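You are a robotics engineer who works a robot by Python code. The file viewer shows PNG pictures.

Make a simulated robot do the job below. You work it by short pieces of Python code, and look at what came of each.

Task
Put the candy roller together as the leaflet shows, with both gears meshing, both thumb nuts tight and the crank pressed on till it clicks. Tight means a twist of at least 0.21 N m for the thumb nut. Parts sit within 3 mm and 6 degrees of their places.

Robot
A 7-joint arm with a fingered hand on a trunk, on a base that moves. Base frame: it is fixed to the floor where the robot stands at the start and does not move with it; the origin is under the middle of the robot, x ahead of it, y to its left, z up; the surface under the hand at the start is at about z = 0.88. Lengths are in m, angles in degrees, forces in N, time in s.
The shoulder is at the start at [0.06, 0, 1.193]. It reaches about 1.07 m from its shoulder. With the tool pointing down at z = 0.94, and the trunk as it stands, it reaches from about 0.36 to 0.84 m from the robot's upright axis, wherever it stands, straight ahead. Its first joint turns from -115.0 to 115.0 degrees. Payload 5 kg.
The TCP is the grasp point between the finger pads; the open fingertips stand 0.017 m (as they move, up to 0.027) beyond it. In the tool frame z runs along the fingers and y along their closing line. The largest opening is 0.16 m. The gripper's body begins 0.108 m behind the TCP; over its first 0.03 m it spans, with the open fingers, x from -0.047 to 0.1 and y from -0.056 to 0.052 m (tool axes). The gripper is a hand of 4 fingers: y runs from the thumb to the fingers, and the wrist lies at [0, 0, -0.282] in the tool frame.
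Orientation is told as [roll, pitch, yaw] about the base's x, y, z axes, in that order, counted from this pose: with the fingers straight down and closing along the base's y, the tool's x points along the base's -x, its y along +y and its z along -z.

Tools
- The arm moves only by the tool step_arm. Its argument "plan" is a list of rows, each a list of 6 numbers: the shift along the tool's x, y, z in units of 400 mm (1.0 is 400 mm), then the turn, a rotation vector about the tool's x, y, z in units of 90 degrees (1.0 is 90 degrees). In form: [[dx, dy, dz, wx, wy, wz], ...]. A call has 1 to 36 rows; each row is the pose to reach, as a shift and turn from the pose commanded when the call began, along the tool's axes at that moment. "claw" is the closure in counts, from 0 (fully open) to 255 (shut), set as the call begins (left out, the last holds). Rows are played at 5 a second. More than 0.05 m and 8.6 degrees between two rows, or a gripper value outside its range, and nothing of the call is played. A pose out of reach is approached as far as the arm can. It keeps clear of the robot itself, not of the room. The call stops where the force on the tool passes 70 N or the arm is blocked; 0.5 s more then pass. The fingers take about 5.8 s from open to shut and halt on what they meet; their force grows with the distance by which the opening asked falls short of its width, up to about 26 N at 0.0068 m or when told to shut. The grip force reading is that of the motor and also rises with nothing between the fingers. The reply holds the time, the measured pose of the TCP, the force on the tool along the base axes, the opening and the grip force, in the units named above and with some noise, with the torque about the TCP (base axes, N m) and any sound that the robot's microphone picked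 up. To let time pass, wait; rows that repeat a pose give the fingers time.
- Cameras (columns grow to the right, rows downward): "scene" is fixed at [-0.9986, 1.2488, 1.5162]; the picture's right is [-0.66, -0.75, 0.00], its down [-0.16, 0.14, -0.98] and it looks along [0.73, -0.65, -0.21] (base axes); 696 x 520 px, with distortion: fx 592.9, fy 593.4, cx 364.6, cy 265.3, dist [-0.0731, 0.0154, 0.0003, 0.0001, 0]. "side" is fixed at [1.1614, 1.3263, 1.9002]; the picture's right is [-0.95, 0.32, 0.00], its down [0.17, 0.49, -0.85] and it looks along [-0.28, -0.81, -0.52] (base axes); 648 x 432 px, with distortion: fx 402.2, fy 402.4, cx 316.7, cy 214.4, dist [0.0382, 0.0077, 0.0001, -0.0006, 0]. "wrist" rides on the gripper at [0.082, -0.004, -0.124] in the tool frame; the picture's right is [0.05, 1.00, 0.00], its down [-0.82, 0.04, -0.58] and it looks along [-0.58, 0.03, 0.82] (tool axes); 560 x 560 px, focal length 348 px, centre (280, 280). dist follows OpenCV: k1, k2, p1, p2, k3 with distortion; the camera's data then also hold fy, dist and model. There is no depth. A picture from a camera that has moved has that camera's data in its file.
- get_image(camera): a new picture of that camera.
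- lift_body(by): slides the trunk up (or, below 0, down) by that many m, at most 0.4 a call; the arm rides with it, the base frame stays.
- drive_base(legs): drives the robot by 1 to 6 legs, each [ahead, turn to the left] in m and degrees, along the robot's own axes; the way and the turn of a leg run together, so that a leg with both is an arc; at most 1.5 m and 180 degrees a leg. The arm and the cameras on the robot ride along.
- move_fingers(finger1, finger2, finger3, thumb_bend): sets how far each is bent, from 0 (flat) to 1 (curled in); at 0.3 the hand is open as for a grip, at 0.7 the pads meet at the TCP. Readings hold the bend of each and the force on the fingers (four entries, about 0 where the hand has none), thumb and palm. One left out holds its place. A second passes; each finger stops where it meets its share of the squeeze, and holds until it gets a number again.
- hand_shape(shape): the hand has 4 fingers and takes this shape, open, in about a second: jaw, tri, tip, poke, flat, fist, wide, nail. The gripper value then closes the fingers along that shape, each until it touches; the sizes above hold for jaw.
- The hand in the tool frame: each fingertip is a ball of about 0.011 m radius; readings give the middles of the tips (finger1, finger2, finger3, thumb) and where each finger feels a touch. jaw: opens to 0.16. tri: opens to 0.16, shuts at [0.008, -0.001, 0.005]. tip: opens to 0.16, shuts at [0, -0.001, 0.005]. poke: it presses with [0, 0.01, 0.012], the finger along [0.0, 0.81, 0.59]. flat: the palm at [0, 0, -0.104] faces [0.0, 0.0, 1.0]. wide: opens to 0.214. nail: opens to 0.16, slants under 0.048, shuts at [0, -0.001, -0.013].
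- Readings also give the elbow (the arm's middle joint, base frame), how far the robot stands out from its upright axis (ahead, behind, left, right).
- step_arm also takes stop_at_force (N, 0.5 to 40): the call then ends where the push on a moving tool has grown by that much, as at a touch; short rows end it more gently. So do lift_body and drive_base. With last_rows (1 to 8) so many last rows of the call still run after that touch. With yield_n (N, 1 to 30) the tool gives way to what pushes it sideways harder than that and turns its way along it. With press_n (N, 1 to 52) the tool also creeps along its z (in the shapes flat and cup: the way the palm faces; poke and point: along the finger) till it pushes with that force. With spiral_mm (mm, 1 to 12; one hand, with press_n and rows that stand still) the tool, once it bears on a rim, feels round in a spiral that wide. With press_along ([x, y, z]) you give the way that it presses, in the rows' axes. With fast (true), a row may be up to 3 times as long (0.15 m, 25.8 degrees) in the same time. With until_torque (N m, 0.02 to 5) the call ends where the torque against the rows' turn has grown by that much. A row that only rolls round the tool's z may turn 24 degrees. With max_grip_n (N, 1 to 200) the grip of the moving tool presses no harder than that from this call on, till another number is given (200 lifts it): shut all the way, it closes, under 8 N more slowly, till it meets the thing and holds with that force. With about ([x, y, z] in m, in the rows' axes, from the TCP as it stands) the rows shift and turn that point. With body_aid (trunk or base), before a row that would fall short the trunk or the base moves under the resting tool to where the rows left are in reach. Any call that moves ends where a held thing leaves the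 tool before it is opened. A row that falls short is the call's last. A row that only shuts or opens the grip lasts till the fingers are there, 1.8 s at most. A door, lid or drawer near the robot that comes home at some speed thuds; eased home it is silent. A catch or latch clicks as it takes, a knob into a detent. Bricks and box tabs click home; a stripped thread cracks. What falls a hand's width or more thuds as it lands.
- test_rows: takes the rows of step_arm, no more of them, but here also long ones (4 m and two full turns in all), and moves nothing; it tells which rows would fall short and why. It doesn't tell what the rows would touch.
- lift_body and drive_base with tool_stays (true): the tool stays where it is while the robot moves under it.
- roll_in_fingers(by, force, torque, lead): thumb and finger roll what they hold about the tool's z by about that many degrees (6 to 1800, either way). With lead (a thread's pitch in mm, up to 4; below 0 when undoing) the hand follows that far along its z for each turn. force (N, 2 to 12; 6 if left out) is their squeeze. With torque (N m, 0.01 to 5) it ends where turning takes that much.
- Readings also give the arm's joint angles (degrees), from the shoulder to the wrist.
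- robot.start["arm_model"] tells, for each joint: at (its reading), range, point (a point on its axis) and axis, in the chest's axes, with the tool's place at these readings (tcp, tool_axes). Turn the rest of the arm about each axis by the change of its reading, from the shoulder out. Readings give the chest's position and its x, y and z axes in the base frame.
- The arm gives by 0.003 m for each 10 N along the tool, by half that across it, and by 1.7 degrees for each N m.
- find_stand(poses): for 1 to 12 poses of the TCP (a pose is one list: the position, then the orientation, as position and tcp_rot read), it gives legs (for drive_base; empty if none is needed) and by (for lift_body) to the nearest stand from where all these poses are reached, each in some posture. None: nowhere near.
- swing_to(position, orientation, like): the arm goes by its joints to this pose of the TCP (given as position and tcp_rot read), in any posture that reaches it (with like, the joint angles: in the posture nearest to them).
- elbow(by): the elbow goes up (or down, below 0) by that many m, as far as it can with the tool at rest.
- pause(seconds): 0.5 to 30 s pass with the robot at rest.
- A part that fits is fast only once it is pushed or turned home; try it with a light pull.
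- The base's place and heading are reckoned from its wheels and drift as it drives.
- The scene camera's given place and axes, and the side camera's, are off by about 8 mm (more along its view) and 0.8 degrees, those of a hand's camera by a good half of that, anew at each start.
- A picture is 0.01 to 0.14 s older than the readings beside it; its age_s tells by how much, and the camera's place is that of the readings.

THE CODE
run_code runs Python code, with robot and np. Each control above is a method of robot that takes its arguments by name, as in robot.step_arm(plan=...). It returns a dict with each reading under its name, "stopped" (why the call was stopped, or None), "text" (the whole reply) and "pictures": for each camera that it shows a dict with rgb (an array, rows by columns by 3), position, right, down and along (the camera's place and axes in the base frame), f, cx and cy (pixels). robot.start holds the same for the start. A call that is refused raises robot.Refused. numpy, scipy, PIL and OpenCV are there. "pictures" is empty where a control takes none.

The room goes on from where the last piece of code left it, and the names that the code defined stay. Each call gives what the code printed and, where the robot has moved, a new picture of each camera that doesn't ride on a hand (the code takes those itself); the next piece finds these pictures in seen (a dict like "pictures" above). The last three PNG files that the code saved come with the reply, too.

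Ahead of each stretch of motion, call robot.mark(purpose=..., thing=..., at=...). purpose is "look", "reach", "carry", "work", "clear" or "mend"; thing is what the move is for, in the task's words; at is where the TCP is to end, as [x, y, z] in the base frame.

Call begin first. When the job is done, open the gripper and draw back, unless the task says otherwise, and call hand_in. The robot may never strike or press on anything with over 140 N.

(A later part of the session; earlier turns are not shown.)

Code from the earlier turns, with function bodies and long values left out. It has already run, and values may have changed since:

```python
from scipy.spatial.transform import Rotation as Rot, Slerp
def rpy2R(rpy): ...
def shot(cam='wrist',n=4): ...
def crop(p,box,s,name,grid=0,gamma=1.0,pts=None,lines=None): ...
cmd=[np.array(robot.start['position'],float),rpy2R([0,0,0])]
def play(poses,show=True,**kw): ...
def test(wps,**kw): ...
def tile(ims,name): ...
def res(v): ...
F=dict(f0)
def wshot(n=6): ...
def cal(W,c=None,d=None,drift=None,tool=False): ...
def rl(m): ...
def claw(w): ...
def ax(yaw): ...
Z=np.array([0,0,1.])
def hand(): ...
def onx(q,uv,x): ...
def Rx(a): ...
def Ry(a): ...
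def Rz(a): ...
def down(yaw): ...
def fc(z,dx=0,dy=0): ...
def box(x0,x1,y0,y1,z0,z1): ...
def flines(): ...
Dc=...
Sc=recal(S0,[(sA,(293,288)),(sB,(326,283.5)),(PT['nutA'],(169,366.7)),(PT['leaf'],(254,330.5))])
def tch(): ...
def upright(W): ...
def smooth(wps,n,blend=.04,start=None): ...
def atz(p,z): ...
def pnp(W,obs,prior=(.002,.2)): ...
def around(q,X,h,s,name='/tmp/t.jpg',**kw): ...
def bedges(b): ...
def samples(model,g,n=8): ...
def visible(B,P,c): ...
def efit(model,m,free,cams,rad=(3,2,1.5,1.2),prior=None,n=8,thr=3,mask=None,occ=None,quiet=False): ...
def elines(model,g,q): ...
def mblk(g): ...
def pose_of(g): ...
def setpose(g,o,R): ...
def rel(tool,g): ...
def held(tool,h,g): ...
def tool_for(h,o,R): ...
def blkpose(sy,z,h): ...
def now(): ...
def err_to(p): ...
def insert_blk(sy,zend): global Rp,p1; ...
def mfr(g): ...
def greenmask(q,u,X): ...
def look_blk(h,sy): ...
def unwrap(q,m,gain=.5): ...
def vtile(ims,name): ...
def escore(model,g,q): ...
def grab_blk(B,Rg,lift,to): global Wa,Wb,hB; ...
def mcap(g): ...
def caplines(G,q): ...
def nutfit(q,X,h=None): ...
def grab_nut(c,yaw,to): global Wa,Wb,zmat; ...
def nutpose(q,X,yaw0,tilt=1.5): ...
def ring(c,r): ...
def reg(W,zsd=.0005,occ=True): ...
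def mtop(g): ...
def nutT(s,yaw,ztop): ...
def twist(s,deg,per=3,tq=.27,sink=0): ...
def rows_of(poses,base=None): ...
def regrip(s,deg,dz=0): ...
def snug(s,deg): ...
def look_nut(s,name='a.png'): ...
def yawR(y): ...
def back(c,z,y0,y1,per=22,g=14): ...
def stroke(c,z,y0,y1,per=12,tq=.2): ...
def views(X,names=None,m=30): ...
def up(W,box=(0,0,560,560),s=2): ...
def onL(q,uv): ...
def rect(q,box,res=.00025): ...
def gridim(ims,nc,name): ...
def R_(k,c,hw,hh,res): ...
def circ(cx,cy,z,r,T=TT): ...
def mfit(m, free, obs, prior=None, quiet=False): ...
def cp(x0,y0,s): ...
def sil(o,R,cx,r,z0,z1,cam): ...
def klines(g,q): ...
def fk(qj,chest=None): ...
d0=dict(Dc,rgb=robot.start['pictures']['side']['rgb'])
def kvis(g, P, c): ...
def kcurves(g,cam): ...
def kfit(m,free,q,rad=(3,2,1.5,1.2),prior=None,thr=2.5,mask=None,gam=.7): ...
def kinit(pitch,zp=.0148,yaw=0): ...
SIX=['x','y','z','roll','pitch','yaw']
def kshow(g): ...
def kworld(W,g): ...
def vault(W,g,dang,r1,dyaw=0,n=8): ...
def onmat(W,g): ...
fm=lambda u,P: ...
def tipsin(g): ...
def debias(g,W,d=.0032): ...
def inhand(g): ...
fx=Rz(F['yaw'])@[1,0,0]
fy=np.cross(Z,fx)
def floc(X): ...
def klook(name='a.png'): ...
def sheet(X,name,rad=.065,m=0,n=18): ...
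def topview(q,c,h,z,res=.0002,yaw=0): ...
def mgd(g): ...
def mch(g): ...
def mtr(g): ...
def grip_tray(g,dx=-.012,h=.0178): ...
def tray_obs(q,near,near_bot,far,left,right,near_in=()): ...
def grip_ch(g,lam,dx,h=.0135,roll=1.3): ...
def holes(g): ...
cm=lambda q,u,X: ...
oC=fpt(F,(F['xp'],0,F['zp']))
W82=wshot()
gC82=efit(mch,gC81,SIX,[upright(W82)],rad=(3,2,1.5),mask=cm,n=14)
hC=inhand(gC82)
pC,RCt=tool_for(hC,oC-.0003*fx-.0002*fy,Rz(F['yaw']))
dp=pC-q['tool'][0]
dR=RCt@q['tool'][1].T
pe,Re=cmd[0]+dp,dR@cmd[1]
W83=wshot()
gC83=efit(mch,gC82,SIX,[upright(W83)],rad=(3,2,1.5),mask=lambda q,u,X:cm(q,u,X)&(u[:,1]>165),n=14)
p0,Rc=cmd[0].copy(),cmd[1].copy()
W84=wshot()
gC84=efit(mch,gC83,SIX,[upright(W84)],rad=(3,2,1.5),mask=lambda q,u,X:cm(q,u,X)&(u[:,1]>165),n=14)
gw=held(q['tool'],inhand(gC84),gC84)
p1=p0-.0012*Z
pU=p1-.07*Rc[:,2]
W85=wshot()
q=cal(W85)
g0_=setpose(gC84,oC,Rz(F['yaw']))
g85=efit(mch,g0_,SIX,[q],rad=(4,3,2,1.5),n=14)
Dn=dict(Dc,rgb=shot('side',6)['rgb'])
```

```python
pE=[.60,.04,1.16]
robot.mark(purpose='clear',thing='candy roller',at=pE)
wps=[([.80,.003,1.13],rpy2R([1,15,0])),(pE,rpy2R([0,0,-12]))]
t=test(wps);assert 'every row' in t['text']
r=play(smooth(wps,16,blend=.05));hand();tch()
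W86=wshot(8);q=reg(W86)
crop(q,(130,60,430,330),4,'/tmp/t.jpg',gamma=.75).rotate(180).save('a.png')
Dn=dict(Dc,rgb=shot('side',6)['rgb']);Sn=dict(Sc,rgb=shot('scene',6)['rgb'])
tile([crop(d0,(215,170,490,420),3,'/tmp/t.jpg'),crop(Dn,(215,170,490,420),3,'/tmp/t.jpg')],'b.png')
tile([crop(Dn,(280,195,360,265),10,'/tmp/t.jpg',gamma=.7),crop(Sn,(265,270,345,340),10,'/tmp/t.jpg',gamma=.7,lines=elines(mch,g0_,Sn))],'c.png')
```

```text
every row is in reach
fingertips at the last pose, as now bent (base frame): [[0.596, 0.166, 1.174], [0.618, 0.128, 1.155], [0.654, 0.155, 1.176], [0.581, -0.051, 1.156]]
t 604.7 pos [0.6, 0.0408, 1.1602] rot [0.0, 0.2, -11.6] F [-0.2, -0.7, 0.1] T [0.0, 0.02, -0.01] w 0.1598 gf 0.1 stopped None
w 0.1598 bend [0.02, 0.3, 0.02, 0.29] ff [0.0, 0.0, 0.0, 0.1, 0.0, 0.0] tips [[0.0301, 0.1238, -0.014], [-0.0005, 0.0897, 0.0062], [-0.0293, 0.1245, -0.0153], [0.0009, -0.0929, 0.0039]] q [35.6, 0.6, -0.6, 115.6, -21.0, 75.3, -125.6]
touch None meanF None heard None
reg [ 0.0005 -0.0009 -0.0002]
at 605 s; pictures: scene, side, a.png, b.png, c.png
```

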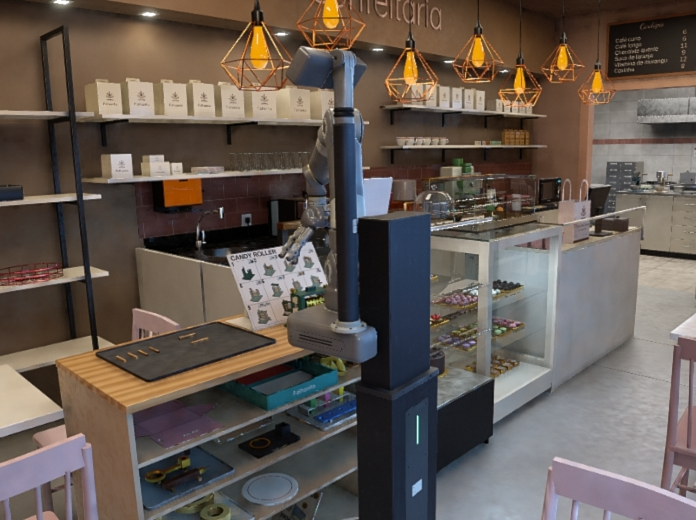

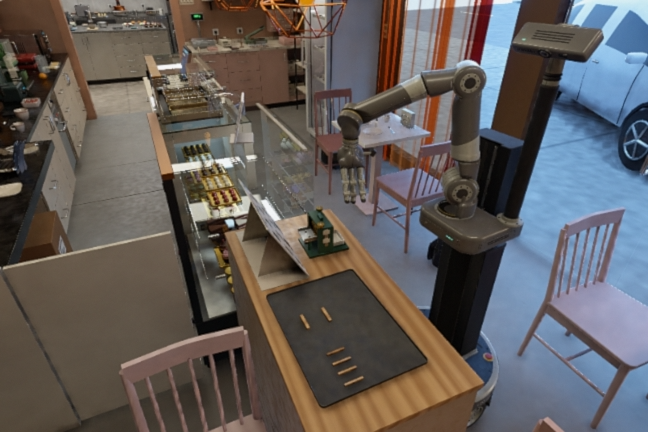

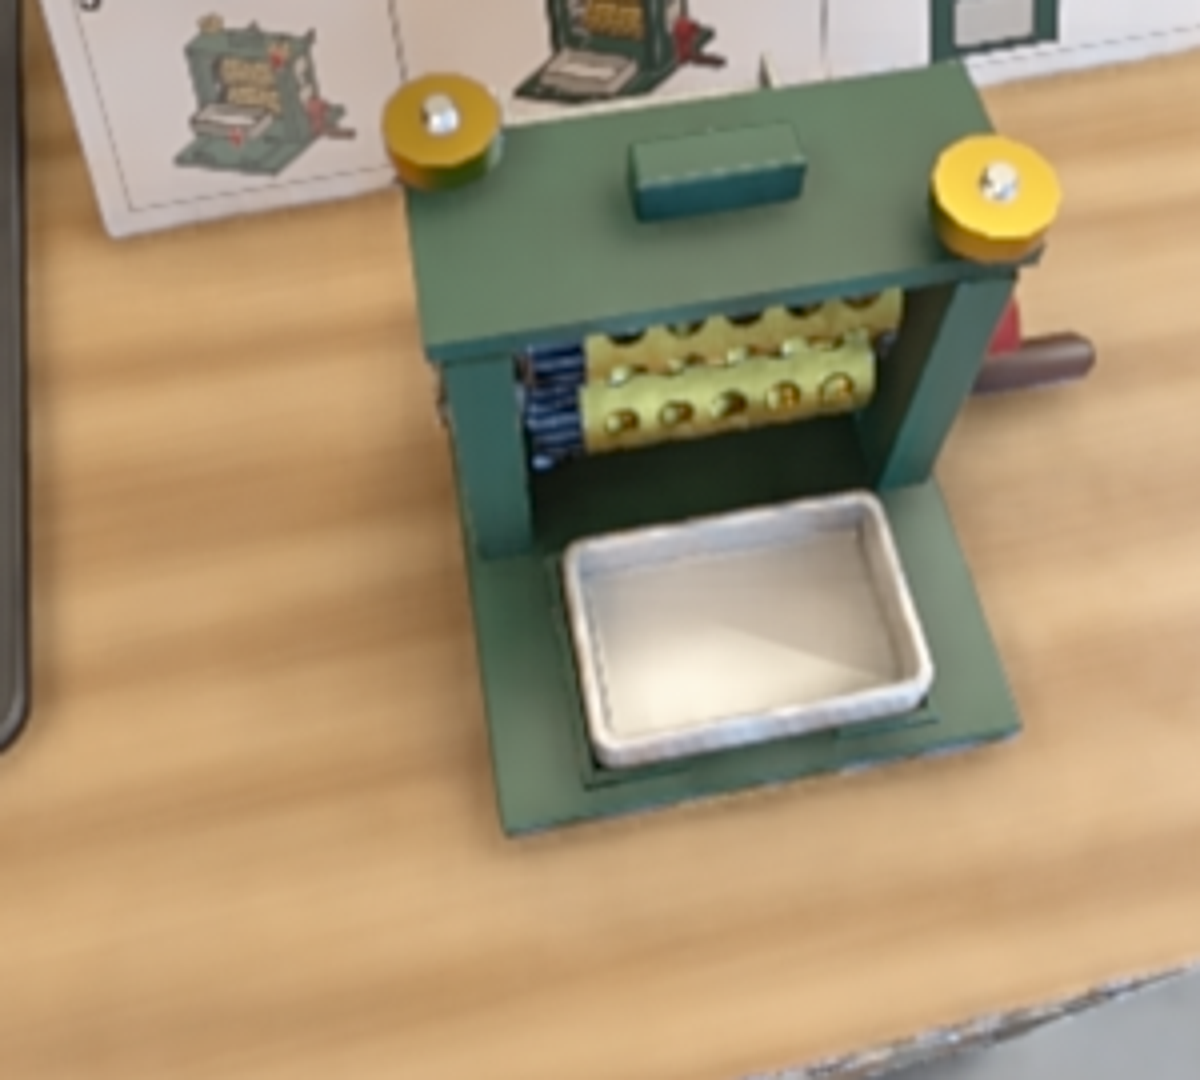

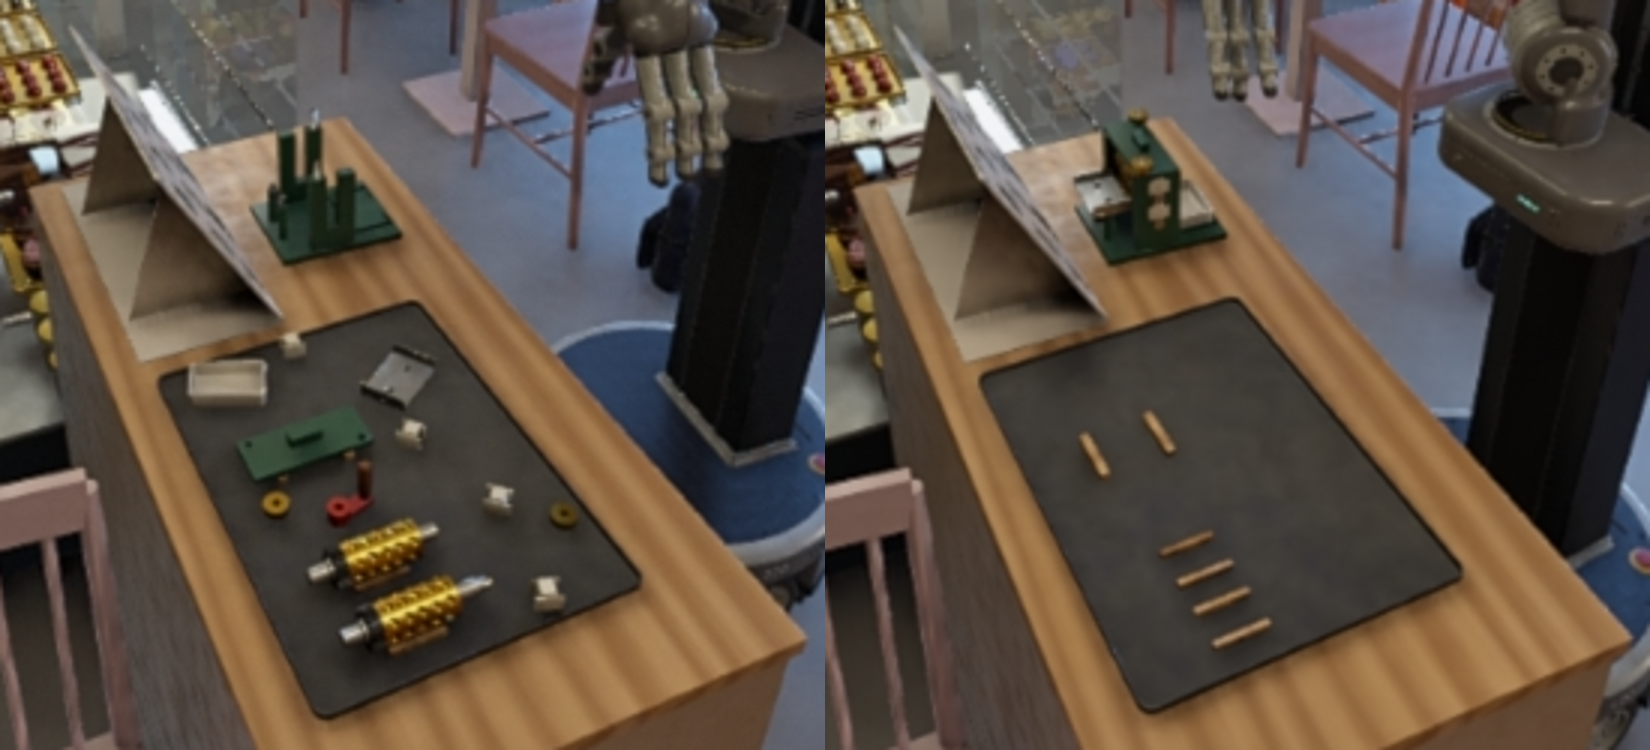

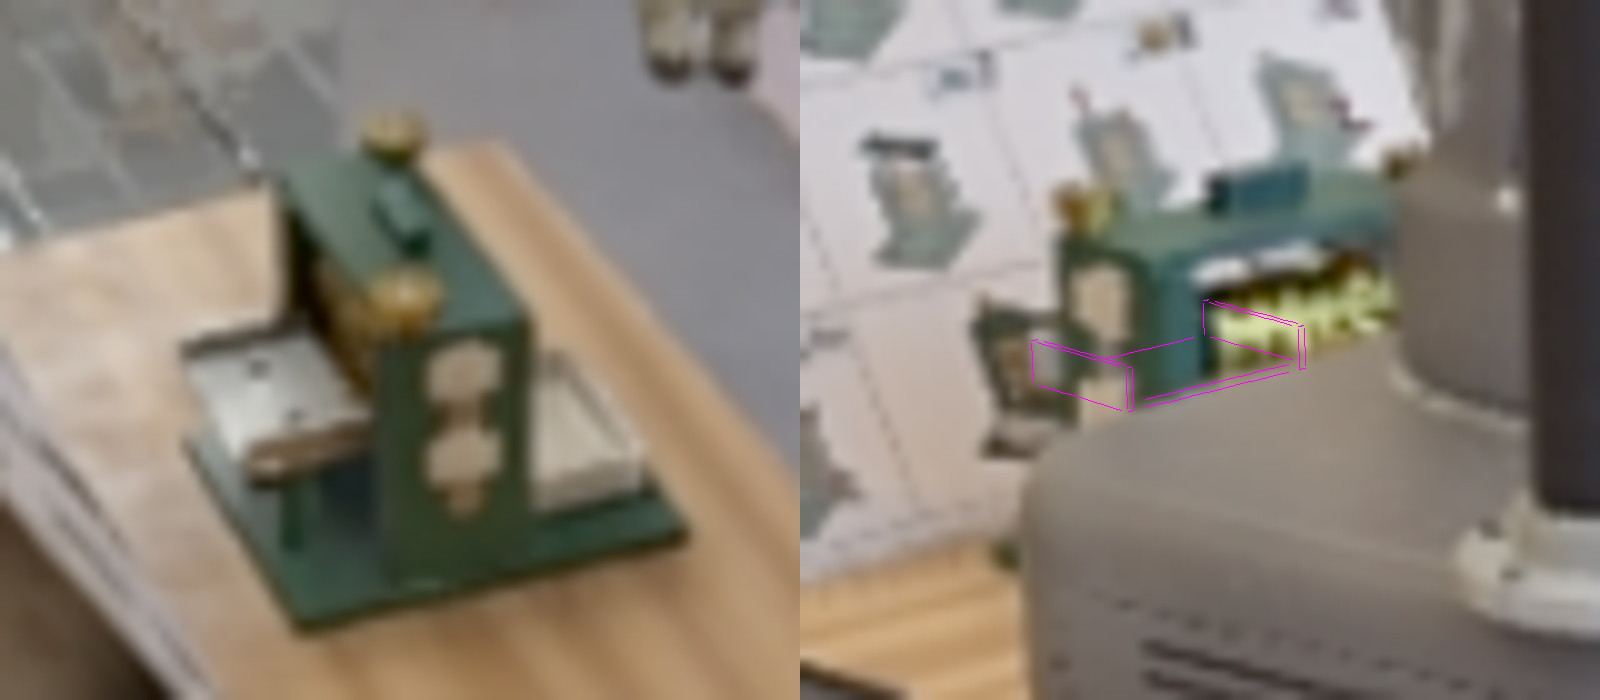

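Request:
hand_in()

```text
Handed in.
```

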